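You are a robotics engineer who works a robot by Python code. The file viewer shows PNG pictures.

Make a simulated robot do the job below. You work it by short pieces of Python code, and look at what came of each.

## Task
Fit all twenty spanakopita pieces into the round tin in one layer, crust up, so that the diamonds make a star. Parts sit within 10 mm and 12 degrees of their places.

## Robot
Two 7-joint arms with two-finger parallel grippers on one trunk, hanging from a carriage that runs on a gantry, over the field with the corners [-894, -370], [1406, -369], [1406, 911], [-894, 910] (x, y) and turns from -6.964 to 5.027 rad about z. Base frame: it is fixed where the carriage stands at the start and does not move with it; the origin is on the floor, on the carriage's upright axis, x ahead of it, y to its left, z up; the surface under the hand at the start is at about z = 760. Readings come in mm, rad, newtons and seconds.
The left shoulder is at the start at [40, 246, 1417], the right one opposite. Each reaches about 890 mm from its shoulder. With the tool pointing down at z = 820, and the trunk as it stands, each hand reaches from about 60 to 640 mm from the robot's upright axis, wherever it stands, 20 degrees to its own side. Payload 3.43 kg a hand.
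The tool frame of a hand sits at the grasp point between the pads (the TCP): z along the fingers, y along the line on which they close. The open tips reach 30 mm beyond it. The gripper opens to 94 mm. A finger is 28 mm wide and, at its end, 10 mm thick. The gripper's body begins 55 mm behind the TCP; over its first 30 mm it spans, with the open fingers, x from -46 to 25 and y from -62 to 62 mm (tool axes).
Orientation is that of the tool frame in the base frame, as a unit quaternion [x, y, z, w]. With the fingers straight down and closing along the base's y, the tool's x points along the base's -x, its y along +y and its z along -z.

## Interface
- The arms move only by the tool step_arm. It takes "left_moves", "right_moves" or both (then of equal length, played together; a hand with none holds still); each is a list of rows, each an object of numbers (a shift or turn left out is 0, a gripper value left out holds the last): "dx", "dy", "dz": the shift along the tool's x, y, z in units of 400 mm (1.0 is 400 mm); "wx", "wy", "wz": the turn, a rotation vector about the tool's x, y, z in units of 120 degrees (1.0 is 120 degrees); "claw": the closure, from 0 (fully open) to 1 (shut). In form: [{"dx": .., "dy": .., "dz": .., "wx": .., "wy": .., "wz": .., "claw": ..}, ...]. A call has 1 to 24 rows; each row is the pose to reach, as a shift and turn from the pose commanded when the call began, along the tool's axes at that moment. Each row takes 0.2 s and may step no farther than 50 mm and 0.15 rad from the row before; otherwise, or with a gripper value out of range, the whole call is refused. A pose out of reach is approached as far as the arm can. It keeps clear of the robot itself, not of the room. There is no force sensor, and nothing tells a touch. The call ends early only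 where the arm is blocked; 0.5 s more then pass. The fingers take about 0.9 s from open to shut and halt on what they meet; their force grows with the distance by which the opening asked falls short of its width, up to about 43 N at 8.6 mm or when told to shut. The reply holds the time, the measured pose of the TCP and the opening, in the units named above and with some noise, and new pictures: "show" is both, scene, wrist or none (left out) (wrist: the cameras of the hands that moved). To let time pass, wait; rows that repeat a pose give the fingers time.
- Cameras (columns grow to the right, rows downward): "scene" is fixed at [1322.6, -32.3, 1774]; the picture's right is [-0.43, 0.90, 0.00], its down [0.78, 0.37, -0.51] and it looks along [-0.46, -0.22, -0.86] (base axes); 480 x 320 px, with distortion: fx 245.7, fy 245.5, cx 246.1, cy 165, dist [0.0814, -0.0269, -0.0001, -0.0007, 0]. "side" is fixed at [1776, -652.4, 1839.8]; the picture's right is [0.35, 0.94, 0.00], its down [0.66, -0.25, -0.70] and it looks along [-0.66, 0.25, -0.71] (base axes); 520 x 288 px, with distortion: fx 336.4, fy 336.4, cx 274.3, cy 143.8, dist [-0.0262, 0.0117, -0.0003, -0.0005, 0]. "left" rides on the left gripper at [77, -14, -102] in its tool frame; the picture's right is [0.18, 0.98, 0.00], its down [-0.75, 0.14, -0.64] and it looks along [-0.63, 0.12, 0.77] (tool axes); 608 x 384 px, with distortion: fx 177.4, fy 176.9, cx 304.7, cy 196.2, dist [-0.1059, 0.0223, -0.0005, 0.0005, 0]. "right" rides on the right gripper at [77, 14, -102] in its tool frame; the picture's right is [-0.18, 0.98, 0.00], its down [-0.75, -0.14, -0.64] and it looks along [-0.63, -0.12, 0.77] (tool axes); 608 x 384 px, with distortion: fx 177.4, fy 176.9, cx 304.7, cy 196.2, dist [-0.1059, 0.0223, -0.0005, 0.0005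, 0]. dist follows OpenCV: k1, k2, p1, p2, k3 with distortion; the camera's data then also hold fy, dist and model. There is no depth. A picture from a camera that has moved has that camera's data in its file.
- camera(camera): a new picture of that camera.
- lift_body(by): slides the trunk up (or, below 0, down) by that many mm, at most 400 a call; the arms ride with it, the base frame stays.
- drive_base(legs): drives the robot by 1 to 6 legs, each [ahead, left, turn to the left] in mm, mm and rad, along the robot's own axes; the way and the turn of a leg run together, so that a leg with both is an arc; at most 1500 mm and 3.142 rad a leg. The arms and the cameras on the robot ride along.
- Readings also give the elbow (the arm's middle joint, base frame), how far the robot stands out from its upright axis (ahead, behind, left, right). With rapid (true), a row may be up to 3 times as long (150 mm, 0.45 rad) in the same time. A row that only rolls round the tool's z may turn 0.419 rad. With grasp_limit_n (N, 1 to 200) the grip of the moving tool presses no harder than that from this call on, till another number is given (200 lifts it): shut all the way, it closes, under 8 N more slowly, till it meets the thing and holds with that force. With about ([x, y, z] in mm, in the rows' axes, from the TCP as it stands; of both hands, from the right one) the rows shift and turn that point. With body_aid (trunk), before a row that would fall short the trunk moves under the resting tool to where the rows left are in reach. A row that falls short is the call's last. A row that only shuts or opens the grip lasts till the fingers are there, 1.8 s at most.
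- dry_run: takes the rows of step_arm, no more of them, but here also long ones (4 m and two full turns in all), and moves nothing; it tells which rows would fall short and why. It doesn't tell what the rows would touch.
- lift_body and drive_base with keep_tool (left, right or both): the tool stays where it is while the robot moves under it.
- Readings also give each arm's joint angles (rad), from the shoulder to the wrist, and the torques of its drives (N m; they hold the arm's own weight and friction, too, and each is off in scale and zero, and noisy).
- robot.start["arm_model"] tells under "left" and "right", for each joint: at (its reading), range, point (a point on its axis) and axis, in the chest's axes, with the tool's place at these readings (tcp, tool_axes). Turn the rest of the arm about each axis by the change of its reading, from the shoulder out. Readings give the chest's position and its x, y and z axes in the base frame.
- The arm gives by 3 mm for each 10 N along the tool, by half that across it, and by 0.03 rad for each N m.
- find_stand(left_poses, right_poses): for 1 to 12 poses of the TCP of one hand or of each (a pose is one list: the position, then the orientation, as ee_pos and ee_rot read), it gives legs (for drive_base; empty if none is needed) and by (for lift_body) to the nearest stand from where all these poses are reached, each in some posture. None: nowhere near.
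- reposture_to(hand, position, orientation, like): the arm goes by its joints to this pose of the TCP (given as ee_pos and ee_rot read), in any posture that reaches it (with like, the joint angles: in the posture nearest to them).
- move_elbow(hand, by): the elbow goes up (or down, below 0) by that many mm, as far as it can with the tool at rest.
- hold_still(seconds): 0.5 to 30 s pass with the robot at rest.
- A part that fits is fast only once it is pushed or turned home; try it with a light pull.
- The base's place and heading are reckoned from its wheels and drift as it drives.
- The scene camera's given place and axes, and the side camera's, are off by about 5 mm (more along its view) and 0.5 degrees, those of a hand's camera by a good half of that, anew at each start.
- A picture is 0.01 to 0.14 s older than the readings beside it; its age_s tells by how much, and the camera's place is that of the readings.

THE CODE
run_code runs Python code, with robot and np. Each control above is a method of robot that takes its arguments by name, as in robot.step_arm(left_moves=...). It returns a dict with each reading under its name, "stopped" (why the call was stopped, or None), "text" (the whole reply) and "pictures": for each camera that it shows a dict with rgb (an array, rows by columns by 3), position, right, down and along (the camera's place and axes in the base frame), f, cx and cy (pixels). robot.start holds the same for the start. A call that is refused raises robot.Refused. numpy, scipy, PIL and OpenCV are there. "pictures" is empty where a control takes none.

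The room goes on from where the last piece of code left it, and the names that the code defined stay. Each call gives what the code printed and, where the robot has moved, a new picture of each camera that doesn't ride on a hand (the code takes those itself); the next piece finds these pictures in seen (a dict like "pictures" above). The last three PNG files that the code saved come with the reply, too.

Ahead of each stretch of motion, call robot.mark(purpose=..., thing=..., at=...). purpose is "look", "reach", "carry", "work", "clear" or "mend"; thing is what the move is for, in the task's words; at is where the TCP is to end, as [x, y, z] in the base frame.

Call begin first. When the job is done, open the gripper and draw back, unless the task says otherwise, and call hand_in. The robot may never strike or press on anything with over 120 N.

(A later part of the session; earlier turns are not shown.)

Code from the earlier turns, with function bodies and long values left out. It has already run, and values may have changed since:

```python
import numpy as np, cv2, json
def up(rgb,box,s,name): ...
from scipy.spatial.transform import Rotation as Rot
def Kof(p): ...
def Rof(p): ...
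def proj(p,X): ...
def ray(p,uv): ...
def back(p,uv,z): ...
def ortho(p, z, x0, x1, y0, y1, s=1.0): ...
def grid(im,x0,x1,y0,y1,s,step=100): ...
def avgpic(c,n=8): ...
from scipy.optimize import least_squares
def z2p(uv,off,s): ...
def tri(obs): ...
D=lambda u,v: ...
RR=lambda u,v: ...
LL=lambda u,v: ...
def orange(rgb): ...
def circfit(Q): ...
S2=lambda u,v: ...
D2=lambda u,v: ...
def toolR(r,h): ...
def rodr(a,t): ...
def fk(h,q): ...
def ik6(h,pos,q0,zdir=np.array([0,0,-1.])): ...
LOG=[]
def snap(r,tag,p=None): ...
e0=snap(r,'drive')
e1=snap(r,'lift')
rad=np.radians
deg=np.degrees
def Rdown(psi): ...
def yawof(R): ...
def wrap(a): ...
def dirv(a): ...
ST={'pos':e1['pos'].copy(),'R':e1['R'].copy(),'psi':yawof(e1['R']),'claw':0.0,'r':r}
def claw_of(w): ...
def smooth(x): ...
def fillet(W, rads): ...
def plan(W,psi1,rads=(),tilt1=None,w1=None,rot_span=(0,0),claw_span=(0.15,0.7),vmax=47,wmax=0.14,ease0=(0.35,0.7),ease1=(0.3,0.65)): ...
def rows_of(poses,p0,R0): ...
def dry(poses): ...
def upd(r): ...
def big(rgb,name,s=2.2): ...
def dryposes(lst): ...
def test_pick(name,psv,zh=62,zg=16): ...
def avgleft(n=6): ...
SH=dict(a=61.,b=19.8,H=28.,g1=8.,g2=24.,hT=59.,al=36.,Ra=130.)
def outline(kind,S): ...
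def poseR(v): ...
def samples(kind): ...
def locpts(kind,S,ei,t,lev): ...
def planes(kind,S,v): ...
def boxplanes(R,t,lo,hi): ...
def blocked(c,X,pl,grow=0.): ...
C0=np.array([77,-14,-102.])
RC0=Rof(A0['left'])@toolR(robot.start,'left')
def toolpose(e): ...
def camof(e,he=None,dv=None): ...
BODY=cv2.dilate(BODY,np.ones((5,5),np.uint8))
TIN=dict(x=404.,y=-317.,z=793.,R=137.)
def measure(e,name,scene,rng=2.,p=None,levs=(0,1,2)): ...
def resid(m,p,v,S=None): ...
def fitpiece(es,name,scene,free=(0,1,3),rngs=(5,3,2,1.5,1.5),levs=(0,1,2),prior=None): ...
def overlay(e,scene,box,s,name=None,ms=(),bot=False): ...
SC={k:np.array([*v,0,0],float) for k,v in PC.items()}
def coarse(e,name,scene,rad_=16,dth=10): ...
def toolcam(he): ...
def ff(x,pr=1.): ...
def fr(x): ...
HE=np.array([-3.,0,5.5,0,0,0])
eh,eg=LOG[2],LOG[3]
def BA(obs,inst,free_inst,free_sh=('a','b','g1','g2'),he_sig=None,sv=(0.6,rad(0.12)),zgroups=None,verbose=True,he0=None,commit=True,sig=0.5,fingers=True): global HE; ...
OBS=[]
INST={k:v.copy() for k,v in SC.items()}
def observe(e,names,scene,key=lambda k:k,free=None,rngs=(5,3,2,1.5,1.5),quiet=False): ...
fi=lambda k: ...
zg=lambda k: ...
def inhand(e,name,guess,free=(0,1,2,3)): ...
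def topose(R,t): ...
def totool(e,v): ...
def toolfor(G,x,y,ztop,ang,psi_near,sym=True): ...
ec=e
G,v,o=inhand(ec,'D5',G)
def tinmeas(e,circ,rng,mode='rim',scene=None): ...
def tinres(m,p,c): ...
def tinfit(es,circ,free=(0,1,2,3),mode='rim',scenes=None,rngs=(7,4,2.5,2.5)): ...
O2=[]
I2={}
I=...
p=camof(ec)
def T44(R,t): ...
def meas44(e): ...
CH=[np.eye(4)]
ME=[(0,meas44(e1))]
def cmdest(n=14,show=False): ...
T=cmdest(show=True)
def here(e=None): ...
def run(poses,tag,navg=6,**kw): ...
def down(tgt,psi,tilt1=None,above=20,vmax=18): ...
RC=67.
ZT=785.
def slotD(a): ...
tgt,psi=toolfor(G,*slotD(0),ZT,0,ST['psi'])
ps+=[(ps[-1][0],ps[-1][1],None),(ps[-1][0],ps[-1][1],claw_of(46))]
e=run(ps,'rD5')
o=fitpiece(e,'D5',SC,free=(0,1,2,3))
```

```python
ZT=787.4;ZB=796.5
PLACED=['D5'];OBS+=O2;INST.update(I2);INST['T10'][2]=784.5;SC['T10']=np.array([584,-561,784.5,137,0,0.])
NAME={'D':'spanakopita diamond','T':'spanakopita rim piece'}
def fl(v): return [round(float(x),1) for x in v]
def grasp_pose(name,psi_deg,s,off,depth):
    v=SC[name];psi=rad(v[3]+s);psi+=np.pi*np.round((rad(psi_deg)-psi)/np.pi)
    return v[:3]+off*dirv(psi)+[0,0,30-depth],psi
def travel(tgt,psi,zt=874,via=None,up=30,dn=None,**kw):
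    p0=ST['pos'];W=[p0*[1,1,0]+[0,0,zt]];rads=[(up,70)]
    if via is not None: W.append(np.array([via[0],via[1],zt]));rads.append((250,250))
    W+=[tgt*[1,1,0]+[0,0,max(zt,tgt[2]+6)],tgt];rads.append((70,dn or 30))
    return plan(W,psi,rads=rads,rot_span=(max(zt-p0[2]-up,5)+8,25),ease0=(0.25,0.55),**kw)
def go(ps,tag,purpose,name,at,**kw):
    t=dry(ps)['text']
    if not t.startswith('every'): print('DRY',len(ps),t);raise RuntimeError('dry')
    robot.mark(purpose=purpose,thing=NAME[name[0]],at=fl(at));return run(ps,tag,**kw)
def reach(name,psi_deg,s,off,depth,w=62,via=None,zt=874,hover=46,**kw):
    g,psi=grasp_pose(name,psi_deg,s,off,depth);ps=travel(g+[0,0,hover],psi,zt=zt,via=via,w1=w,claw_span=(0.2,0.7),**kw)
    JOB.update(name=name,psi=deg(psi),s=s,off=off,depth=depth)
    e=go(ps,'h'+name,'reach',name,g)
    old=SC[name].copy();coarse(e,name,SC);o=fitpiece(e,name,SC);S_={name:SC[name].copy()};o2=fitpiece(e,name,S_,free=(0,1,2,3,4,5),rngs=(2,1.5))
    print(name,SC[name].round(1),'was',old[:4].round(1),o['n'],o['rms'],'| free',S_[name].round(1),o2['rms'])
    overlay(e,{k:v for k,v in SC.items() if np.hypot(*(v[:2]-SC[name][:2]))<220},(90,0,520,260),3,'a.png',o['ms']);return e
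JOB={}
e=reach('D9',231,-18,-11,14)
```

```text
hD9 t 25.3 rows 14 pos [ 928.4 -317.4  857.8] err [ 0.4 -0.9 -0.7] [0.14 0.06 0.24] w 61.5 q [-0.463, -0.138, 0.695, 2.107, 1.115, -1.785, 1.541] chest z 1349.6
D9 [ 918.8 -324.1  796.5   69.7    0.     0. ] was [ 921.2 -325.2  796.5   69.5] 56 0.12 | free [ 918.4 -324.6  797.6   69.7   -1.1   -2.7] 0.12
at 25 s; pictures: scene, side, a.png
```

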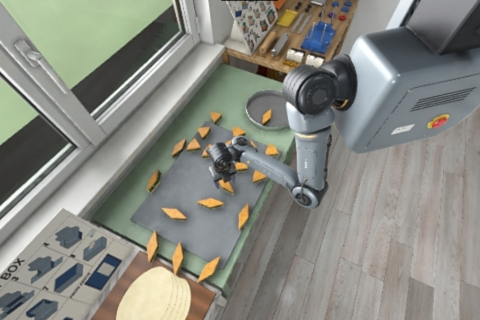

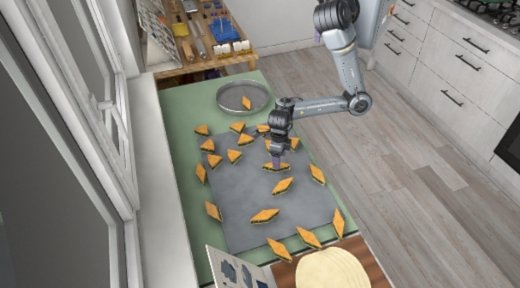

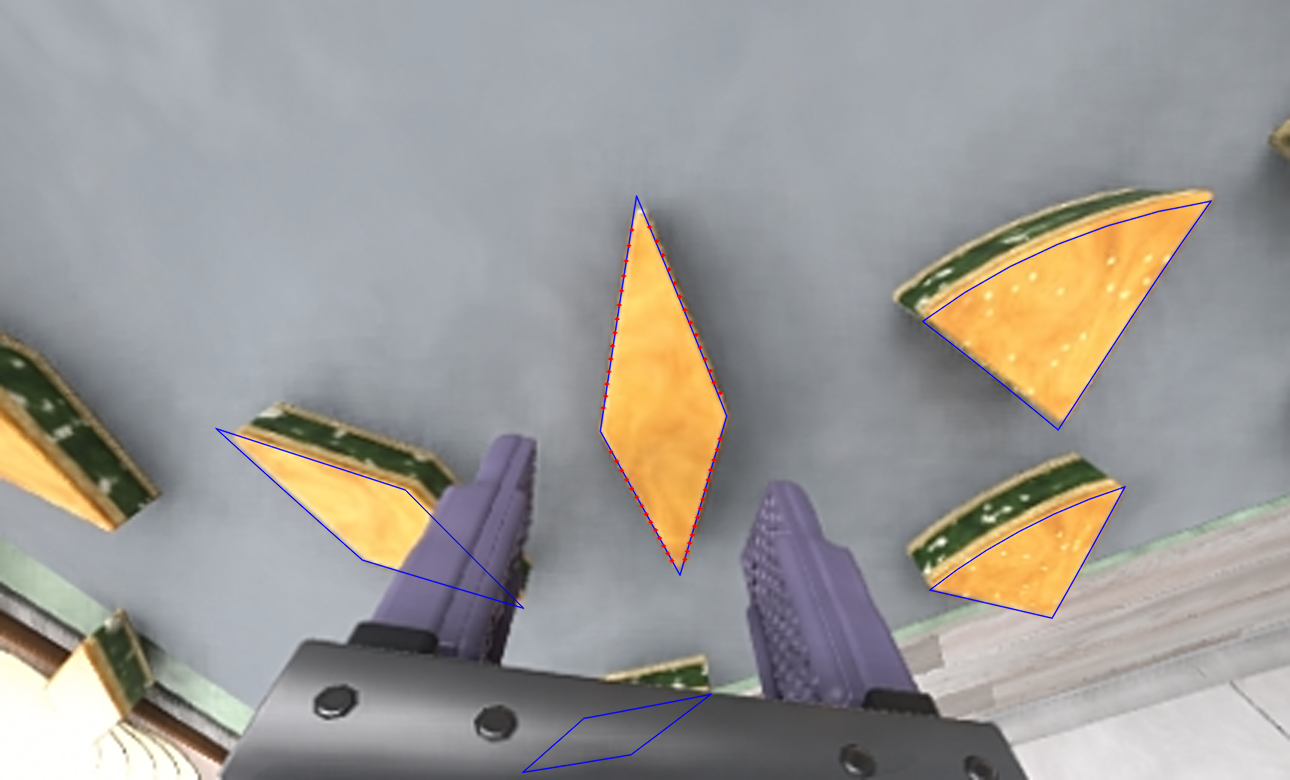

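```python
def grasp(tilt1=None,lim=10):
    name=JOB['name'];g,psi=grasp_pose(name,JOB['psi'],JOB['s'],JOB['off'],JOB['depth'])
    ps=down(g,psi,above=24,vmax=19);ps+=[(ps[-1][0],ps[-1][1],None),(ps[-1][0],ps[-1][1],1.0)]
    robot.mark(purpose='reach',thing=NAME[name[0]],at=fl(g));e=run(ps,'g'+name,grasp_limit_n=lim)
    JOB['G'],v,o=inhand(e,name,totool(e,SC[name]));JOB['eg']=e;return e
def slot(name,a):
    if name[0]=='D': return (*slotD(a),a)
    return (TIN['x']+RT*np.cos(rad(a)),TIN['y']+RT*np.sin(rad(a)),a+180)
def localize(e,held=None,sv=(1.5,rad(0.15))):
    sc={k:SC[k] for k in PLACED};sc.update(held or {});circ=np.array([TIN['x'],TIN['y'],TIN['z'],TIN['R']]);svv=np.array([sv[0]]*3+[sv[1]]*3)
    for rg in(4,2,1.5):
        p=camof(e);ms=[m for m in(measure(e,k,sc,rg,p) for k in PLACED) if len(m['t'])>=6];mt=tinmeas(e,circ,max(rg,2.5),'rim',sc)
        def f(x):
            q=camof(e,None,x);r_=np.concatenate([resid(m,q,SC[m['name']]) for m in ms]+[tinres(mt,q,circ)*0.7])
            return np.r_[np.sign(r_)*np.sqrt(2*0.09*(np.sqrt(1+r_**2/0.09)-1))/0.6,x/svv]
        r_=least_squares(f,e.get('dv',np.zeros(6)),x_scale=svv);e['dv']=r_.x
    print('dv',r_.x[:3].round(2),deg(r_.x[3:]).round(2),'rms',(np.sqrt(np.mean(r_.fun[:-6]**2))*0.6).round(2),'n',len(r_.fun)-6,'rim',len(mt['an']));e['mt']=mt;return ms
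def heldpose(e):
    p=camof(e);G=JOB['G'];return topose(p['Rt']@G[0],p['t']+p['Rt']@G[1])
def carry(a,psi_deg,via=None,zt=872,**kw):
    name=JOB['name'];x,y,ang=slot(name,a);JOB['a']=a
    tgt,psi=toolfor(JOB['G'],x,y,ZT+44,ang,rad(psi_deg),name[0]=='D')
    ps=travel(tgt,psi,zt=zt,via=via,up=26,dn=18,**kw)
    e=go(ps,'c'+name,'carry',name,tgt-[0,0,44]);JOB['G'],v,o=inhand(e,name,JOB['G'])
    ms=localize(e,{name:v});JOB['ec']=e
    sc={k:SC[k] for k in PLACED};sc[name]=heldpose(e)
    overlay(e,sc,(90,0,520,260),3,'a.png',ms+o['ms']);return e
e=grasp()
e=carry(324,126)
```

```text
gD9 t 28.6 rows 6 pos [ 925.8 -315.   812.4] err [ 0.2  0.5 -0.1] [-0.2  -0.14 -0.16] w 37.4 q [-0.288, -0.227, 0.813, 1.953, 1.267, -1.63, 1.227] chest z 1349.9
in hand [11.27 -0.15 14.97] yaw 162.35 tilt [ 0.  -0.3] 46 0.11
cD9 t 32.5 rows 17 pos [ 466.7 -360.9  846.9] err [1.1 0.8 0.6] [0.01 0.   0.03] w 37.4 q [0.202, 0.012, -0.199, 1.492, 0.408, -1.698, 1.279] chest z 1351.4
in hand [11.73  0.14 13.63] yaw 162.38 tilt [ 0.  -0.3] 44 0.24
dv [-0.66  1.11 -1.1 ] [-0.12  0.11  0.01] rms 0.16 n 124 rim 68
at 32 s; pictures: scene, side, a.png
```

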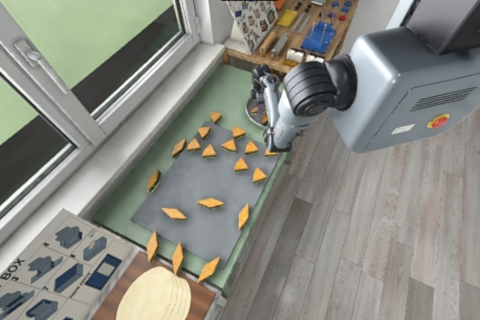

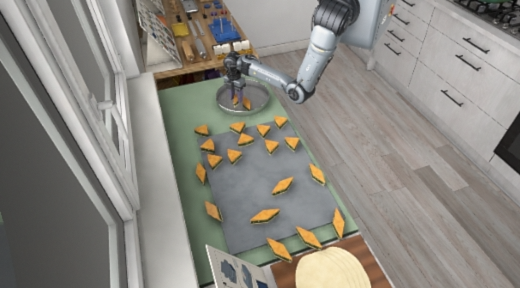

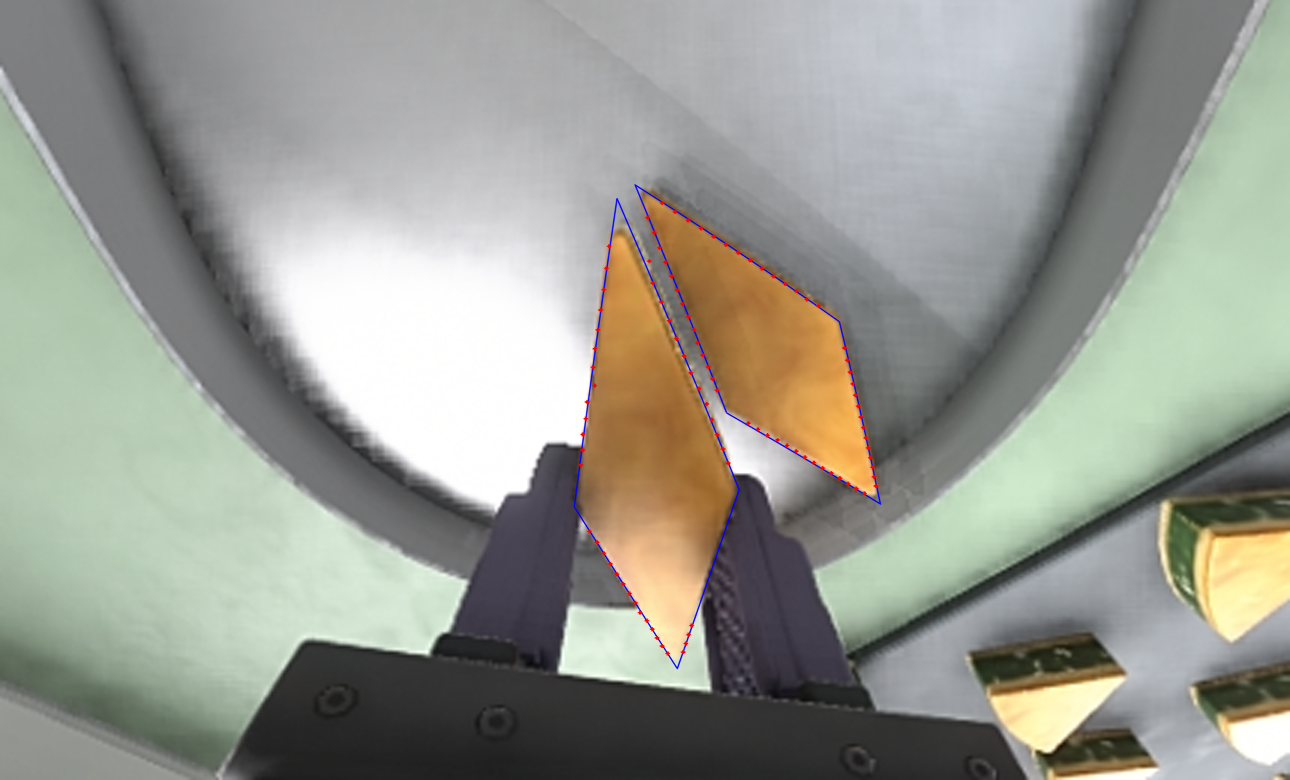

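```python
def inhand_grasp(e,name):
    S_={name:SC[name].copy()};o=fitpiece(e,name,S_,free=(0,1,2,3),rngs=(4,2.5,1.5,1.5),prior=np.array([.02,.02,1.0,.02,.1,.1]))
    G=totool(e,S_[name]);print('in hand',G[1].round(2),'yaw',deg(np.arctan2(G[0][1,0],G[0][0,0])).round(2),'top z',S_[name][2].round(1),o['n'],o['rms']);JOB['ms_g']=o['ms'][0];return G
def slipcheck(e,name):
    """shift of the held piece's silhouette edges since the grasp"""
    v=heldpose(e);p=camof(e);m=measure(e,name,{name:v},2.,p,levs=(0,));k=~m['front'];mg=JOB['ms_g']
    d={(a,round(b,3)):u for a,b,u,l in zip(mg['ei'],mg['t'],mg['uv'],mg['lev']) if l==0};out={}
    for a,b,u,n in zip(m['ei'][k],m['t'][k],m['uv'][k],m['n'][k]):
        if (a,round(b,3)) in d: out.setdefault(int(a),[]).append((u-d[(a,round(b,3))])@n)
    res={a:round(float(np.median(x)),2) for a,x in out.items()};print('edge shifts px',res);return res,m
def poly2(kind,v): return outline(kind,SH)@rodr([0,0,1],rad(v[3]))[:2,:2].T+v[:2]
def sep(A,B):
    best=-1e9
    for P_,Q_ in((A,B),(B,A)):
        E=np.roll(P_,-1,0)-P_;n=np.c_[E[:,1],-E[:,0]];n/=np.linalg.norm(n,axis=1,keepdims=True);n*=np.sign(((P_-P_.mean(0))*n).sum(1))[:,None]
        best=max(best,((Q_@n.T).min(0)-(P_*n).sum(1)).max())
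    return best
def fingers2(t,psi,w):
    R2=Rdown(psi)[:2,:2];return [np.array([[-14,s*w/2],[14,s*w/2],[14,s*(w/2+10)],[-14,s*(w/2+10)]])@R2.T+t[:2] for s in(1,-1)]
def place(dz=0.,wopen=7,xy=None,check_fingers=True):
    name=JOB['name'];e=JOB['ec'];x,y,ang=slot(name,JOB['a']) if xy is None else xy;G=JOB['G']
    tgt,psi=toolfor(G,x,y,ZT+dz,ang,ST['psi'],name[0]=='D');w=e['w']+wopen
    me=poly2(name[0],np.array([x,y,0,ang]))
    print('piece gaps',{k:round(sep(me,poly2(k[0],SC[k])),1) for k in PLACED if sep(me,poly2(k[0],SC[k]))<9 and np.hypot(SC[k][0]-x,SC[k][1]-y)<62},'wall',round(135-np.hypot(*(me-[TIN['x'],TIN['y']]).T).max(),1))
    fg=min(sep(F,poly2(k[0],SC[k])) for F in fingers2(tgt,psi,w) for k in PLACED);print('finger gap',round(fg,1),'tip z',round(tgt[2]-30,1))
    if check_fingers and fg<1.8: raise RuntimeError('finger')
    p=camof(e);err=p['t']-ST['pos'];corr=e['dv'][:3]*0.3+0.6*err;print('corr',corr.round(1))
    tgt=tgt-corr
    ps=down(tgt,psi,above=32,vmax=16);ps+=[(ps[-1][0],ps[-1][1],None),(ps[-1][0],ps[-1][1],claw_of(w))]
    robot.mark(purpose='carry',thing=NAME[name[0]],at=fl(tgt));e=run(ps,'r'+name)
    SC[name]=np.array([x,y,ZT,ang,0,0.]);ms=localize(e,{name:SC[name]})
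    sc={k:SC[k] for k in PLACED+[name]};o=fitpiece(e,name,sc,rngs=(3,2,1.5));SC[name]=sc[name]
    S_=dict(sc);fitpiece(e,name,S_,free=(0,1,2,3),rngs=(2,1.5))
    print(name,'off',(SC[name][:4]-[x,y,ZT,ang]).round(1),o['n'],o['rms'],'free z',S_[name][2].round(1));PLACED.append(name)
    overlay(e,sc,(90,0,520,260),3,'a.png',ms+o['ms']);return e
JOB['G']=inhand_grasp(JOB['eg'],'D9');slipcheck(e,'D9')
e=place(dz=0.3)
```

```text
in hand [11.04 -0.16 15.43] yaw 162.35 top z 797.0 46 0.12
edge shifts px {0: 0.54, 2: -0.4, 3: 0.02}
piece gaps {'D5': np.float64(5.0)} wall 7.5
finger gap 3.0 tip z 773.1
corr [-0.   1.4 -0.7]
rD9 t 34.1 rows 7 pos [ 465.9 -362.   804.9] err [0.4 0.9 1.1] [-0.02  0.02  0.13] w 44.5 q [0.202, -0.031, -0.15, 1.367, 0.394, -1.573, 1.253] chest z 1351.4
dv [-0.32  0.81 -1.12] [-0.22  0.19 -0.03] rms 0.19 n 106 rim 55
D9 off [ 1.3 -1.   0.   0.3] 56 0.36 free z 787.1
at 34 s; pictures: scene, side, a.png
```

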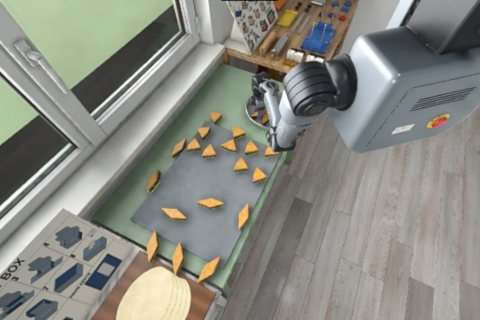

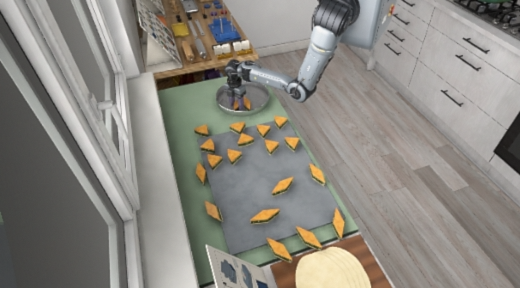

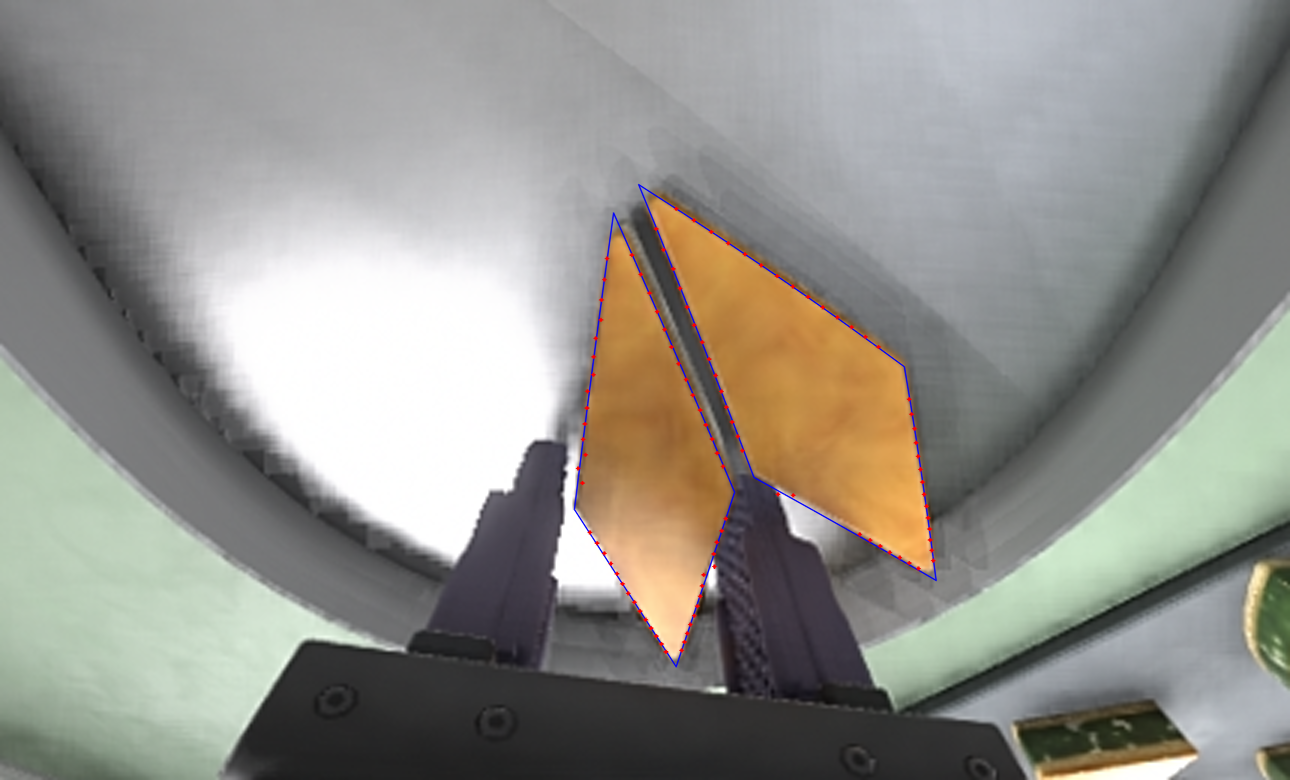

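```python
import inspect,re
_src='''
def edge_score(g,lev,front):
    lum=g@np.array([.4,.45,.15]);col=g[...,0]-g[...,2]
    sil=np.hypot(lum,0.6*np.maximum(-col,0))*np.clip(0.3+(-col)/12,0.2,1)
    fr=np.maximum(np.maximum(-lum,0)+0.15*np.maximum(-col,0),0.4*np.maximum(-col,0))
    return np.where((lev==0)[:,None],np.where(front[:,None],fr,sil),np.where((lev==1)[:,None],-lum,lum))
'''
exec(_src)
def measure(e,name,scene,rng=2.,p=None,levs=(0,1,2)):
    p=camof(e) if p is None else p;kind=name[0];v=scene[name];c=p['position'];R=poseR(v)
    sm=samples(kind);ei=np.array([s[0] for s in sm]*len(levs));t=np.array([s[1] for s in sm]*len(levs));lev=np.repeat(levs,len(sm))
    W=lambda t_,l_=lev: locpts(kind,SH,ei,t_,l_)@R.T+v[:3]
    X=W(t);uv=proj(p,X);tan=proj(p,W(t+0.01))-uv;tan/=np.linalg.norm(tan,axis=1,keepdims=True)+1e-12
    n=np.c_[tan[:,1],-tan[:,0]];N,d=planes(kind,SH,v);front=(N[ei]@c-d[ei])>0
    ref=np.where((lev==0)[:,None],proj(p,X+N[ei])-uv,proj(p,X-R[:,2])-uv);n*=np.sign((n*ref).sum(1))[:,None]
    side=((proj(p,W(t,np.full_like(lev,1)))-proj(p,W(t,np.full_like(lev,0))))*n).sum(1)
    ok=np.where(lev==0,True,front&(np.abs(side)>1.6))&(uv[:,0]>6)&(uv[:,0]<601)&(uv[:,1]>6)&(uv[:,1]<377)
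    cc=(X-c)@Rof(p).T;ok&=(np.hypot(cc[:,0],cc[:,1])<2.0*cc[:,2])
    ok&=BODY[np.clip(uv[:,1],0,383).astype(int),np.clip(uv[:,0],0,607).astype(int)]==0
    for k,w in scene.items():
        if k!=name and np.hypot(w[0]-v[0],w[1]-v[1])<260:
            pl=planes(k[0],SH,w);ok&=~blocked(c,X,pl,1.5 if w[2]>v[2]+5 else 0.);ok&=~((lev>0)&blocked(c,X-3*R[:,2],pl,0.))
    h=e['w']/2
    for s in(1,-1):
        for lo,hi in(([-16,h-1.0,-60],[16,h+12,32]),([-18,h+2,-60],[18,h+21,10])):
            lo=list(lo);hi=list(hi)
            if s<0: lo[1],hi[1]=-hi[1],-lo[1]
            ok&=~blocked(c,X,boxplanes(p['Rt'],p['t'],lo,hi),0.7)
    low=X[:,2]<TIN['z']+1;Q=c+(X-c)*((TIN['z']+1-c[2])/(X[:,2]-c[2]))[:,None]
    inX=np.hypot(X[:,0]-TIN['x'],X[:,1]-TIN['y'])<TIN['R'];inQ=np.hypot(Q[:,0]-TIN['x'],Q[:,1]-TIN['y'])<TIN['R']-4
    ok&=~(low&(inX!=inQ))
    if 'f32' not in e: e['f32']=e['p']['rgb'].astype(np.float32)
    s=np.arange(-rng-1,rng+1.01,0.125);prof=0
    for o in(-1,0,1):
        G=(uv[:,None]+n[:,None]*s[None,:,None]+tan[:,None]*o).astype(np.float32)
        prof=prof+cv2.remap(e['f32'],G[...,0],G[...,1],cv2.INTER_CUBIC)/3
    g=prof[:,8:]-prof[:,:-8];s2=s[4:-4];sc=edge_score(g,lev,front)
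    j=np.argmax(sc*np.exp(-0.5*(s2/(rng*1.2))**2),1);ar=np.arange(len(j))
    for it in range(8):
        jl=np.clip(j-1,0,len(s2)-1);jr=np.clip(j+1,0,len(s2)-1);j=np.where(sc[ar,jl]>sc[ar,j],jl,np.where(sc[ar,jr]>sc[ar,j],jr,j))
    pk=sc[ar,j];ok&=(j>0)&(j<len(s2)-1)&(pk>10)
    wgt=np.clip(sc-0.6*pk[:,None],0,None)*(np.abs(s2[None]-s2[j][:,None])<1.0);off=(wgt*s2).sum(1)/(wgt.sum(1)+1e-9)
    wt=np.where(lev==0,np.where(front,0.3,1.),0.6)*np.clip(pk/40,0.3,1)
    return dict(name=name,ei=ei[ok],t=t[ok],lev=lev[ok],uv=(uv+n*off[:,None])[ok],n=n[ok],w=wt[ok],front=front[ok])
sc={k:SC[k].copy() for k in PLACED};o=fitpiece(e,'D9',sc,rngs=(2,1.5));print(sc['D9'].round(1),SC['D9'].round(1),o['rms']);SC['D9']=sc['D9']
for k in('D7','D4','D2'): SC[k][2]=ZB
e=reach('D7',189.5,-18,-11,14,via=(850,-440),zt=868)
big(e['p']['rgb'],'b.png')
```

```text
[ 459.8 -353.5  787.4  324.5    0.     0. ] [ 460.1 -353.7  787.4  324.3    0.     0. ] 0.21
hD7 t 38.8 rows 21 pos [1282.6 -445.6  859.3] err [-0.3  0.6  0.8] [-0.17  0.26 -0.32] w 61.9 q [-0.08, 0.592, 1.74, 0.955, 0.468, -1.548, 0.41] chest z 1351.4
D7 [1269.9 -445.6  796.5   26.1    0.     0. ] was [1272.  -448.   796.5   27.5] 56 0.11 | free [ 1.2694e+03 -4.4580e+02  7.9770e+02  2.5900e+01  4.0000e-01  6.0000e-01] 0.11
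at 39 s; pictures: scene, side, a.png, b.png
```

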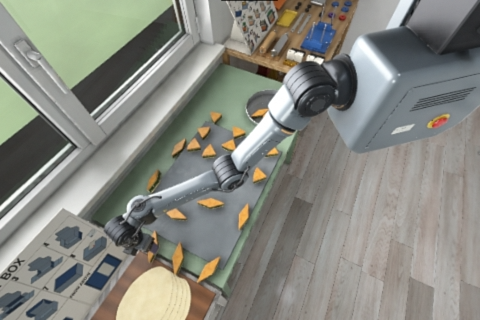

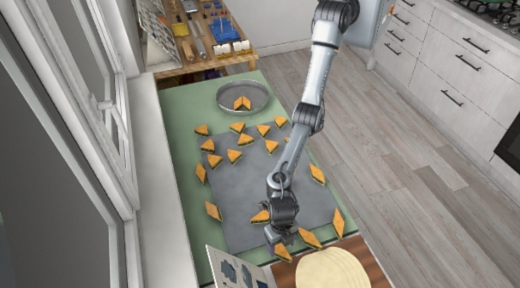

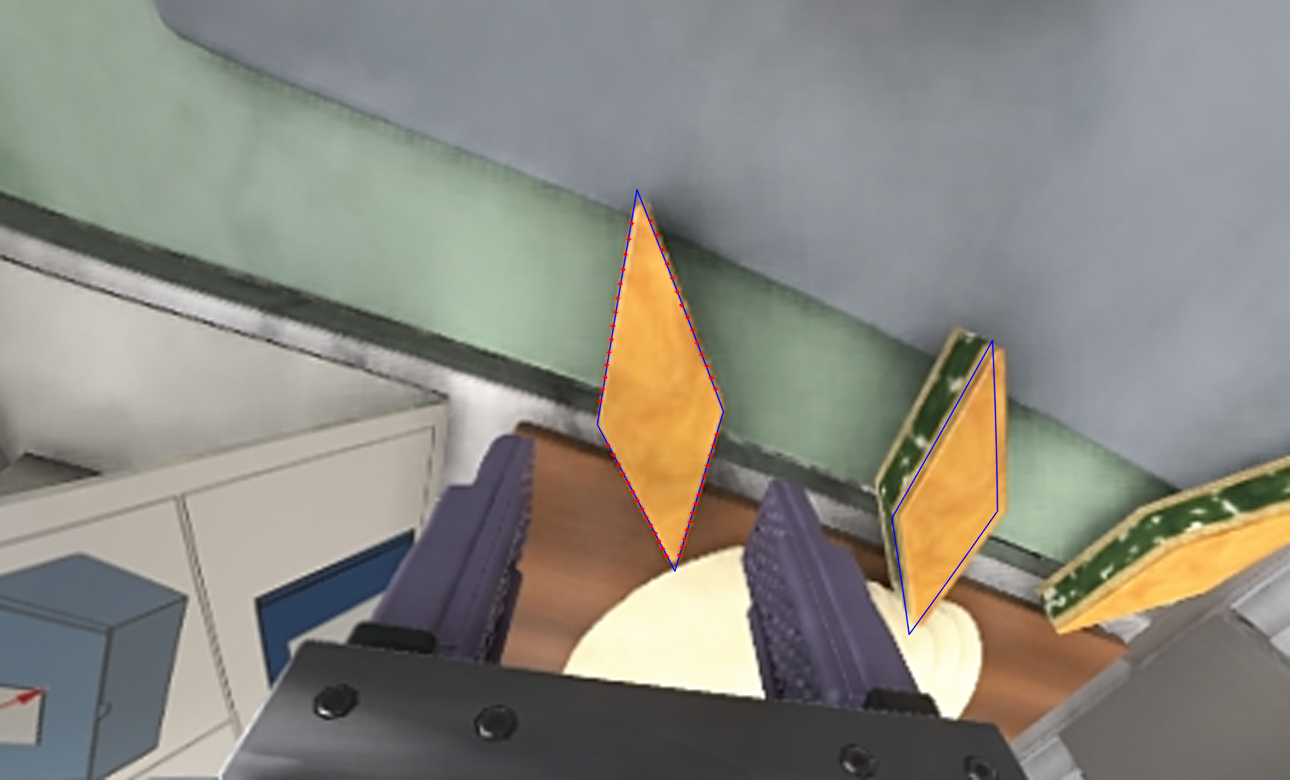

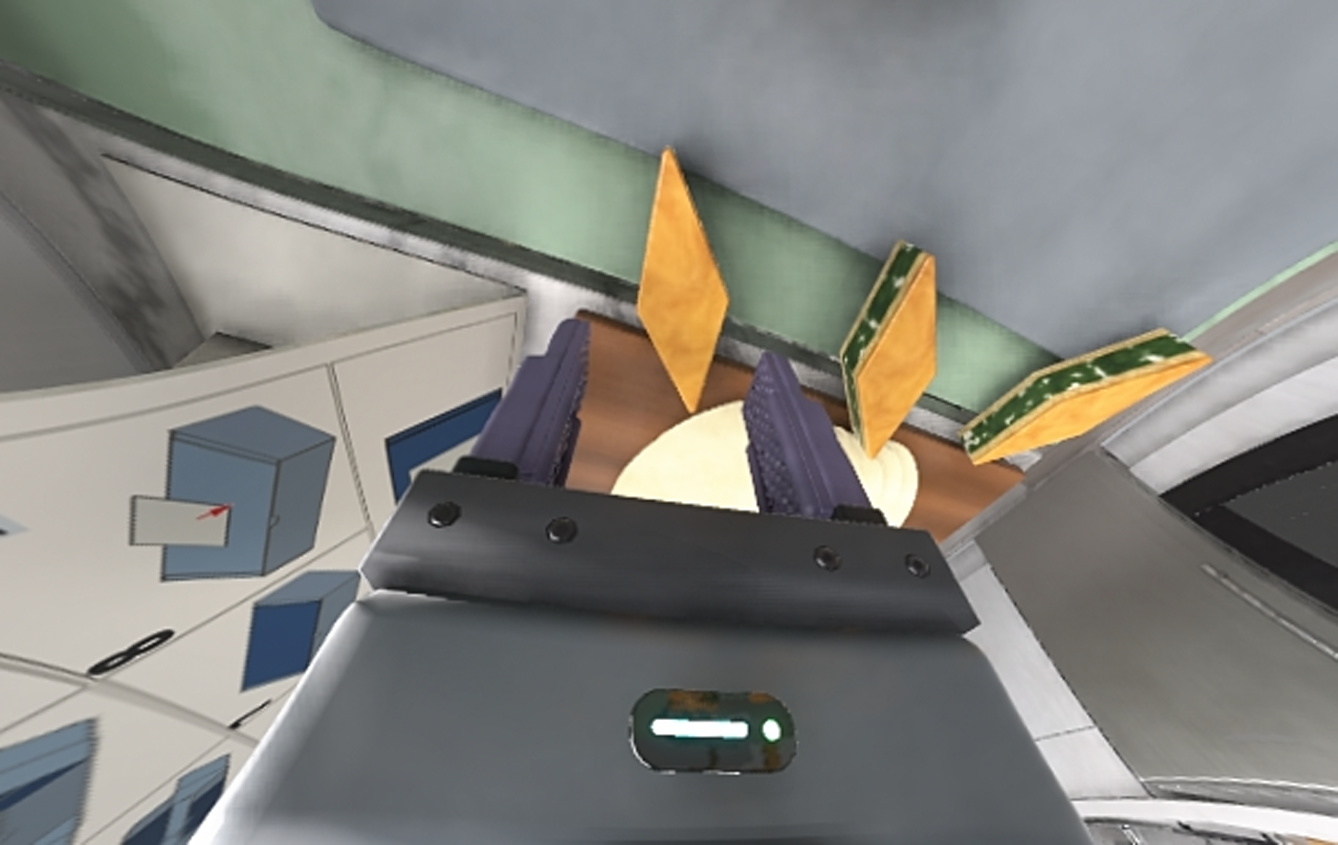

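```python
for k in('D4','D2'):
    coarse(e,k,SC);o=fitpiece(e,k,SC);S_={k:SC[k].copy()};o2=fitpiece(e,k,S_,free=(0,1,2,3,4,5),rngs=(3,2,1.5));print(k,SC[k].round(1),o['rms'],S_[k].round(1),o2['rms'])
np.set_printoptions(suppress=True,linewidth=160)
SC['D7'][2]=797.3;fitpiece(e,'D7',SC)
def grasp(lim=10):
    name=JOB['name'];g,psi=grasp_pose(name,JOB['psi'],JOB['s'],JOB['off'],JOB['depth'])
    ps=down(g,psi,above=24,vmax=19);t=dry(ps)['text']
    if not t.startswith('every'): print(t);raise RuntimeError('dry')
    ps+=[(ps[-1][0],ps[-1][1],None),(ps[-1][0],ps[-1][1],1.0)]
    robot.mark(purpose='reach',thing=NAME[name[0]],at=fl(g));e=run(ps,'g'+name,grasp_limit_n=lim)
    JOB['G']=inhand_grasp(e,name);JOB['eg']=e;return e
def carry(a,psi_deg,via=None,zt=870,hov=44,**kw):
    name=JOB['name'];x,y,ang=slot(name,a);JOB['a']=a
    tgt,psi=toolfor(JOB['G'],x,y,ZT+hov,ang,rad(psi_deg),name[0]=='D')
    ps=travel(tgt,psi,zt=zt,via=via,up=26,dn=18,**kw)
    e=go(ps,'c'+name,'carry',name,tgt-[0,0,hov]);res,m=slipcheck(e,name)
    ms=localize(e,{name:heldpose(e)});JOB['ec']=e
    sc={k:SC[k] for k in PLACED};sc[name]=heldpose(e)
    overlay(e,sc,(90,0,520,260),3,'a.png',ms+[m]);return e
e=grasp();big(e['p']['rgb'],'b.png',1.6)
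assert 36<e['w']<39
e=carry(288,90,via=(850,-450))
```

```text
D4 [1265.2 -334.4  796.5   25.3    0.     0. ] 0.2 [ 1.2651e+03 -3.3610e+02  7.9860e+02  2.5500e+01  3.0000e-01  9.0000e-01] 0.18
D2 [1247.1 -213.1  796.5  -31.5    0.     0. ] 0.34 [ 1.2499e+03 -2.1270e+02  7.9550e+02 -1.9400e+01  8.0000e-01  8.2000e+00] 0.19
gD7 t 42.1 rows 6 pos [1280.8 -444.1  813.1] err [ 0.4  0.1 -0.2] [-0.23  0.2  -0.01] w 38.0 q [-0.058, 0.614, 1.794, 0.799, 0.41, -1.4, 0.408] chest z 1351.4
in hand [10.31  0.07 17.04] yaw 161.79 top z 796.1 44 0.25
cD7 t 47.0 rows 22 pos [ 424.8 -386.9  849. ] err [-0.4  0.4  0.5] [-0.16 -0.06  0.04] w 37.5 q [0.337, -0.028, -0.143, 1.311, 0.225, -1.649, 0.773] chest z 1351.4
edge shifts px {0: 0.05, 2: -0.02, 3: -0.37}
dv [ 0.52  1.71 -0.77] [-0.06  0.2  -0.09] rms 0.19 n 181 rim 69
at 47 s; pictures: scene, side, b.png, a.png
```

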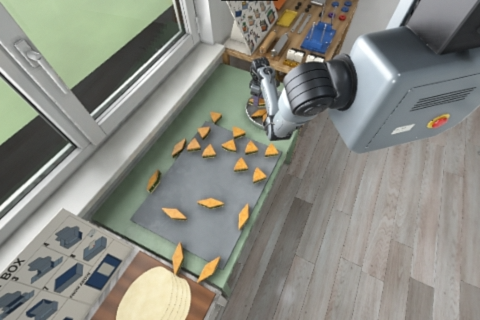

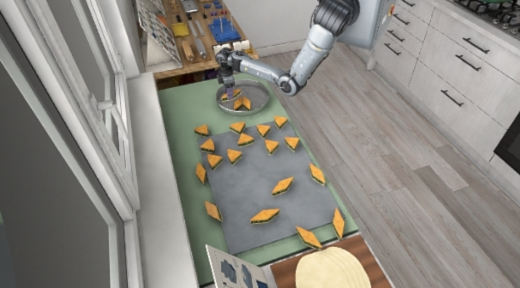

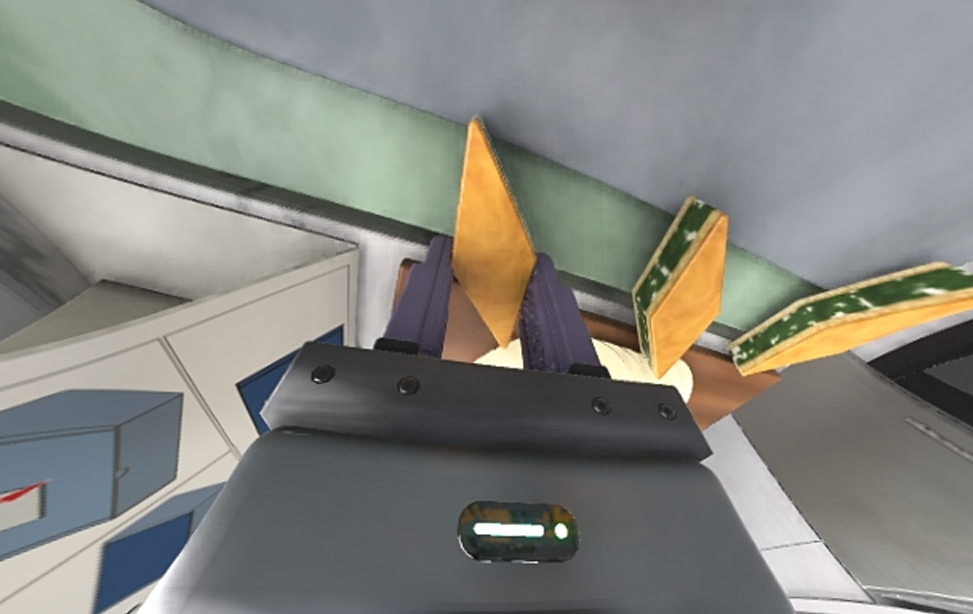

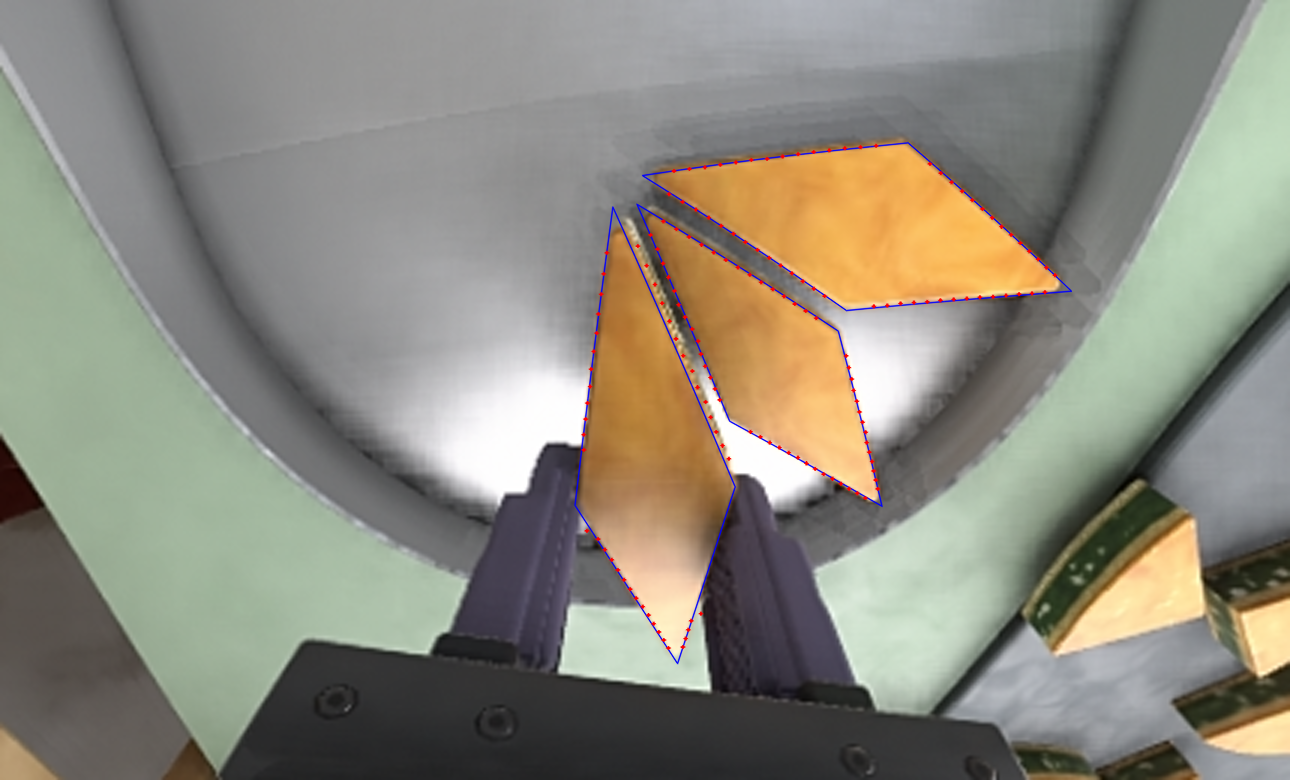

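```python
def resid(m,p,v,S=None):
    if 'an' in m: return tinres(m,p,v)*0.7
    X=locpts(m['name'][0],S or SH,m['ei'],m['t'],m['lev'])@poseR(v).T+v[:3]
    return ((proj(p,X)-m['uv'])*m['n']).sum(1)*m['w']
_measure=measure
def measure(e,name,scene,rng=2.,p=None,levs=(0,1,2)):
    p=camof(e) if p is None else p;m=_measure(e,name,scene,rng,p,levs);v=scene[name]
    if len(m['t']):
        X=locpts(name[0],SH,m['ei'],m['t'],m['lev'])@poseR(v).T+v[:3]
        side=np.abs(((proj(p,X-poseR(v)[:,2]*SH['g1'])-proj(p,X))*m['n']).sum(1))
        m['w']=np.where((m['lev']==0)&m['front']&(side<2.0),m['w']*0.3,m['w'])
    return m
def byname(t): return [q for q in LOG if q['tag']==t][-1]
ORDER=['D5','D9','D7'];HOME={k:v.copy() for k,v in SC.items()};HOME['D5']=np.array([1031.5,-456.6,ZB,14.5,0,0]);HOME['D9']=np.array([919.5,-324.5,ZB,69.6,0,0])
def build(maxviews=None):
    obs=[];inst={'TIN':np.array([TIN['x'],TIN['y'],TIN['z'],TIN['R'],0,0])}
    for q in LOG:
        if 'obs' not in q:
            tag=q['tag'];cur=tag[1:] if tag[1:] in ORDER else None;i=ORDER.index(cur) if cur else 0
            placed=ORDER[:i+(1 if tag[0]=='r' else 0)];rest=[k for k in HOME if k not in ORDER[:i+(0 if (tag[0]=='h' or cur is None) else 1)]]
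            sc={k:SC[k].copy() for k in placed};sc.update({k:HOME[k].copy() for k in rest});ob=[];p=camof(q)
            if tag[0] in'cg' and cur: sc[cur]=topose(p['Rt']@GS[cur][0],p['t']+p['Rt']@GS[cur][1])
            for k in placed+rest:
                if np.linalg.norm(sc[k][:2]-p['position'][:2])>290 or k in('D2','D4','D7','D8') and k in rest: continue
                S_={a:b.copy() for a,b in sc.items()}
                if len(measure(q,k,S_,3)['t'])<36: continue
                o=fitpiece(q,k,S_,free=(0,1,3) if k in placed else (0,1,2,3),rngs=(2.5,1.5) if k in placed else (6,3,2,1.5),prior=np.array([.02,.02,.2,.02,.02,.02]))
                if o and o['n']>=36 and o['rms']<0.26: ob.append((k+('t' if k in placed else 'h'),o['ms'][0],S_[k]))
            if np.hypot(p['position'][0]-TIN['x'],p['position'][1]-TIN['y'])<230:
                c_,ms,rm=tinfit([q],inst['TIN'][:4],free=(0,1,2),scenes=[sc],rngs=(4,2.5));m=ms[0];m['t']=m['an'];ob.append(('TIN',m,None))
            q['obs']=ob
        for k,m,v in q['obs']:
            obs.append((q,k,m))
            if k!='TIN': inst.setdefault(k,v.copy())
    return obs,inst
GS={'D5':G,'D9':(JOB['G'][0],np.array([11.,-.2,15.4])),'D7':JOB['G']}
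def fullBA(commit=True,free_sh=('a','b','g1','g2','hT')):
    obs,inst=build();print(len(obs),'obs')
    zg=lambda k:None if k=='TIN' else('tin' if k[-1]=='t' else('table' if k[:-1] in('T10','D10') else 'board'))
    S,I=BA(obs,inst,lambda k:(0,1,2,3) if k=='TIN' else (0,1,3),free_sh=free_sh,zgroups=zg,he0=np.array([-3,0,5.5,0,0,0.]),he_sig=[1.5,1.0,1e-3]+[rad(.3)]*3,sv=(0.5,rad(0.09)),commit=commit,verbose=2)
    print('TIN',I['TIN'].round(2));return S,I
S,I=fullBA(False)
for k in I: print(k,I[k][:4].round(1))
```

```text
30 obs
rms 0.13 HE [-1.87 -0.58  5.5 ] [-0.02 -0.05 -0.03] sd [0.51 0.43 0.  ] [0.06 0.09 0.17]
{'a': (61.22, 0.38), 'b': (19.76, 0.11), 'g1': (7.07, 0.14), 'g2': (22.47, 0.19), 'hT': (58.68, 0.43)} {'board': (array([796.73]), array([0.71])), 'tin': (array([787.79]), array([0.76]))}
   drive [-0.36 -0.4   0.08] [-0.06  0.05 -0.04]
   lift [0.28 0.05 0.43] [-0.03 -0.03  0.02]
   hD5 [0.16 0.37 0.33] [ 0.05  0.03 -0.05]
   gD5 [-0.51 -0.34 -0.21] [-0.03 -0.01  0.06]
   cD5 [0.3  0.22 0.71] [ 0.02 -0.   -0.01]
   rD5 [ 0.04 -0.31 -0.06] [-0.03 -0.01  0.01]
   hD9 [0.29 0.58 0.28] [ 0.02 -0.01 -0.08]
   gD9 [ 0.06 -0.61  0.  ] [ 0.01 -0.    0.09]
   cD9 [-0.27  0.28 -0.54] [ 0.    0.03 -0.  ]
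   rD9 [-0.08 -0.11 -0.65] [-0.02  0.07  0.02]
   cD7 [ 0.08  0.27 -0.36] [ 0.05 -0.01 -0.02]
TIN [ 404.4  -313.2   790.62  138.34    0.      0.  ]
D1h [1016.  -186.4  796.7    7.6]
D3h [1023.3 -336.8  796.7  111.6]
D5h [1029.1 -456.7  796.7   14.7]
D5t [ 469.9 -312.3  787.8   -0.1]
D6h [1127.1 -445.9  796.7   93.2]
D9h [ 918.8 -324.6  796.7   69.6]
D9t [ 458.9 -353.6  787.8  324.4]
T1h [ 662.6 -208.9  796.7   88.8]
T2h [ 813.9 -209.3  796.7  102. ]
T3h [ 691.5 -302.4  796.7   93.7]
T4h [ 801.  -305.1  796.7   88.6]
T5h [ 631.5 -402.9  796.7   -3.1]
TIN [ 404.4 -313.2  790.6  138.3]
at 47 s; pictures: none, as the robot has not moved
```

```python
HE[2]=3.8
for D_ in(SC,HOME):
    for k in D_: D_[k][2]+=1.7
TIN['z']+=1.7
def fullBA(commit=True,free_sh=('a','b','g1','g2','hT'),verbose=1):
    global ZT,ZB
    obs,inst=build();print(len(obs),'obs')
    zg=lambda k:None if k=='TIN' else('tin' if k[-1]=='t' else('table' if k[:-1] in('T10','D10') else 'board'))
    S,I=BA(obs,inst,lambda k:(0,1,2,3) if k=='TIN' else (0,1,3),free_sh=free_sh,zgroups=zg,he0=np.array([-2,-0.3,3.8,0,0,0.]),he_sig=[1.0,0.7,1e-3]+[rad(.3)]*3,sv=(0.5,rad(0.09)),commit=commit,verbose=verbose)
    print('TIN',I['TIN'][:4].round(2))
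    if commit:
        TIN.update(zip('xyzR',I['TIN'][:4]));ZT=I['D5t'][2];ZB=I['D3h'][2]
        for k,v in I.items():
            if k=='TIN': continue
            if k[-1]=='t': SC[k[:-1]]=v.copy()
            else:
                HOME[k[:-1]]=v.copy()
                if k[:-1] not in PLACED and k[:-1]!=JOB['name']: SC[k[:-1]]=v.copy()
    return S,I
S,I=fullBA();print(ZT,ZB,SH)
SC['D7'][2]=ZB+0.8;JOB['G']=inhand_grasp(JOB['eg'],'D7');GS['D7']=JOB['G']
RC=67.3
e=place(dz=0.2)
```

```text
30 obs
rms 0.131 HE [-1.78 -0.58  3.8 ] [-0.02 -0.06 -0.03] sd [0.48 0.4  0.  ] [0.06 0.08 0.17]
{'a': (61.2, 0.38), 'b': (19.75, 0.11), 'g1': (7.07, 0.14), 'g2': (22.46, 0.19), 'hT': (58.66, 0.43)} {'board': (array([798.48]), array([0.7])), 'tin': (array([789.52]), array([0.75]))}
TIN [ 404.38 -313.18  792.31  138.35]
789.5184928750912 798.480301596331 {'a': np.float64(61.203339171213955), 'b': np.float64(19.753000820066077), 'H': 27.0, 'g1': np.float64(7.069915642152934), 'g2': np.float64(22.462870764064007), 'hT': np.float64(58.66388058408061), 'al': 36.0, 'Ra': 130.0}
in hand [12.96 -0.46 14.07] yaw 162.21 top z 799.1 42 0.26
piece gaps {'D9': np.float64(3.0)} wall 6.5
finger gap 2.9 tip z 773.8
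corr [-0.2  0.4 -0. ]
rD7 t 48.9 rows 7 pos [ 424.9 -390.6  802.4] err [-1.  -0.  -1.5] [-0.05 -0.08  0.15] w 44.5 q [0.354, -0.051, -0.105, 1.159, 0.216, -1.515, 0.764] chest z 1351.3
dv [-0.13  0.51  0.91] [-0.08 -0.01 -0.15] rms 0.2 n 159 rim 53
D7 off [-0.9 -2.   0.   0. ] 56 0.28 free z 789.9
at 49 s; pictures: scene, side, a.png
```

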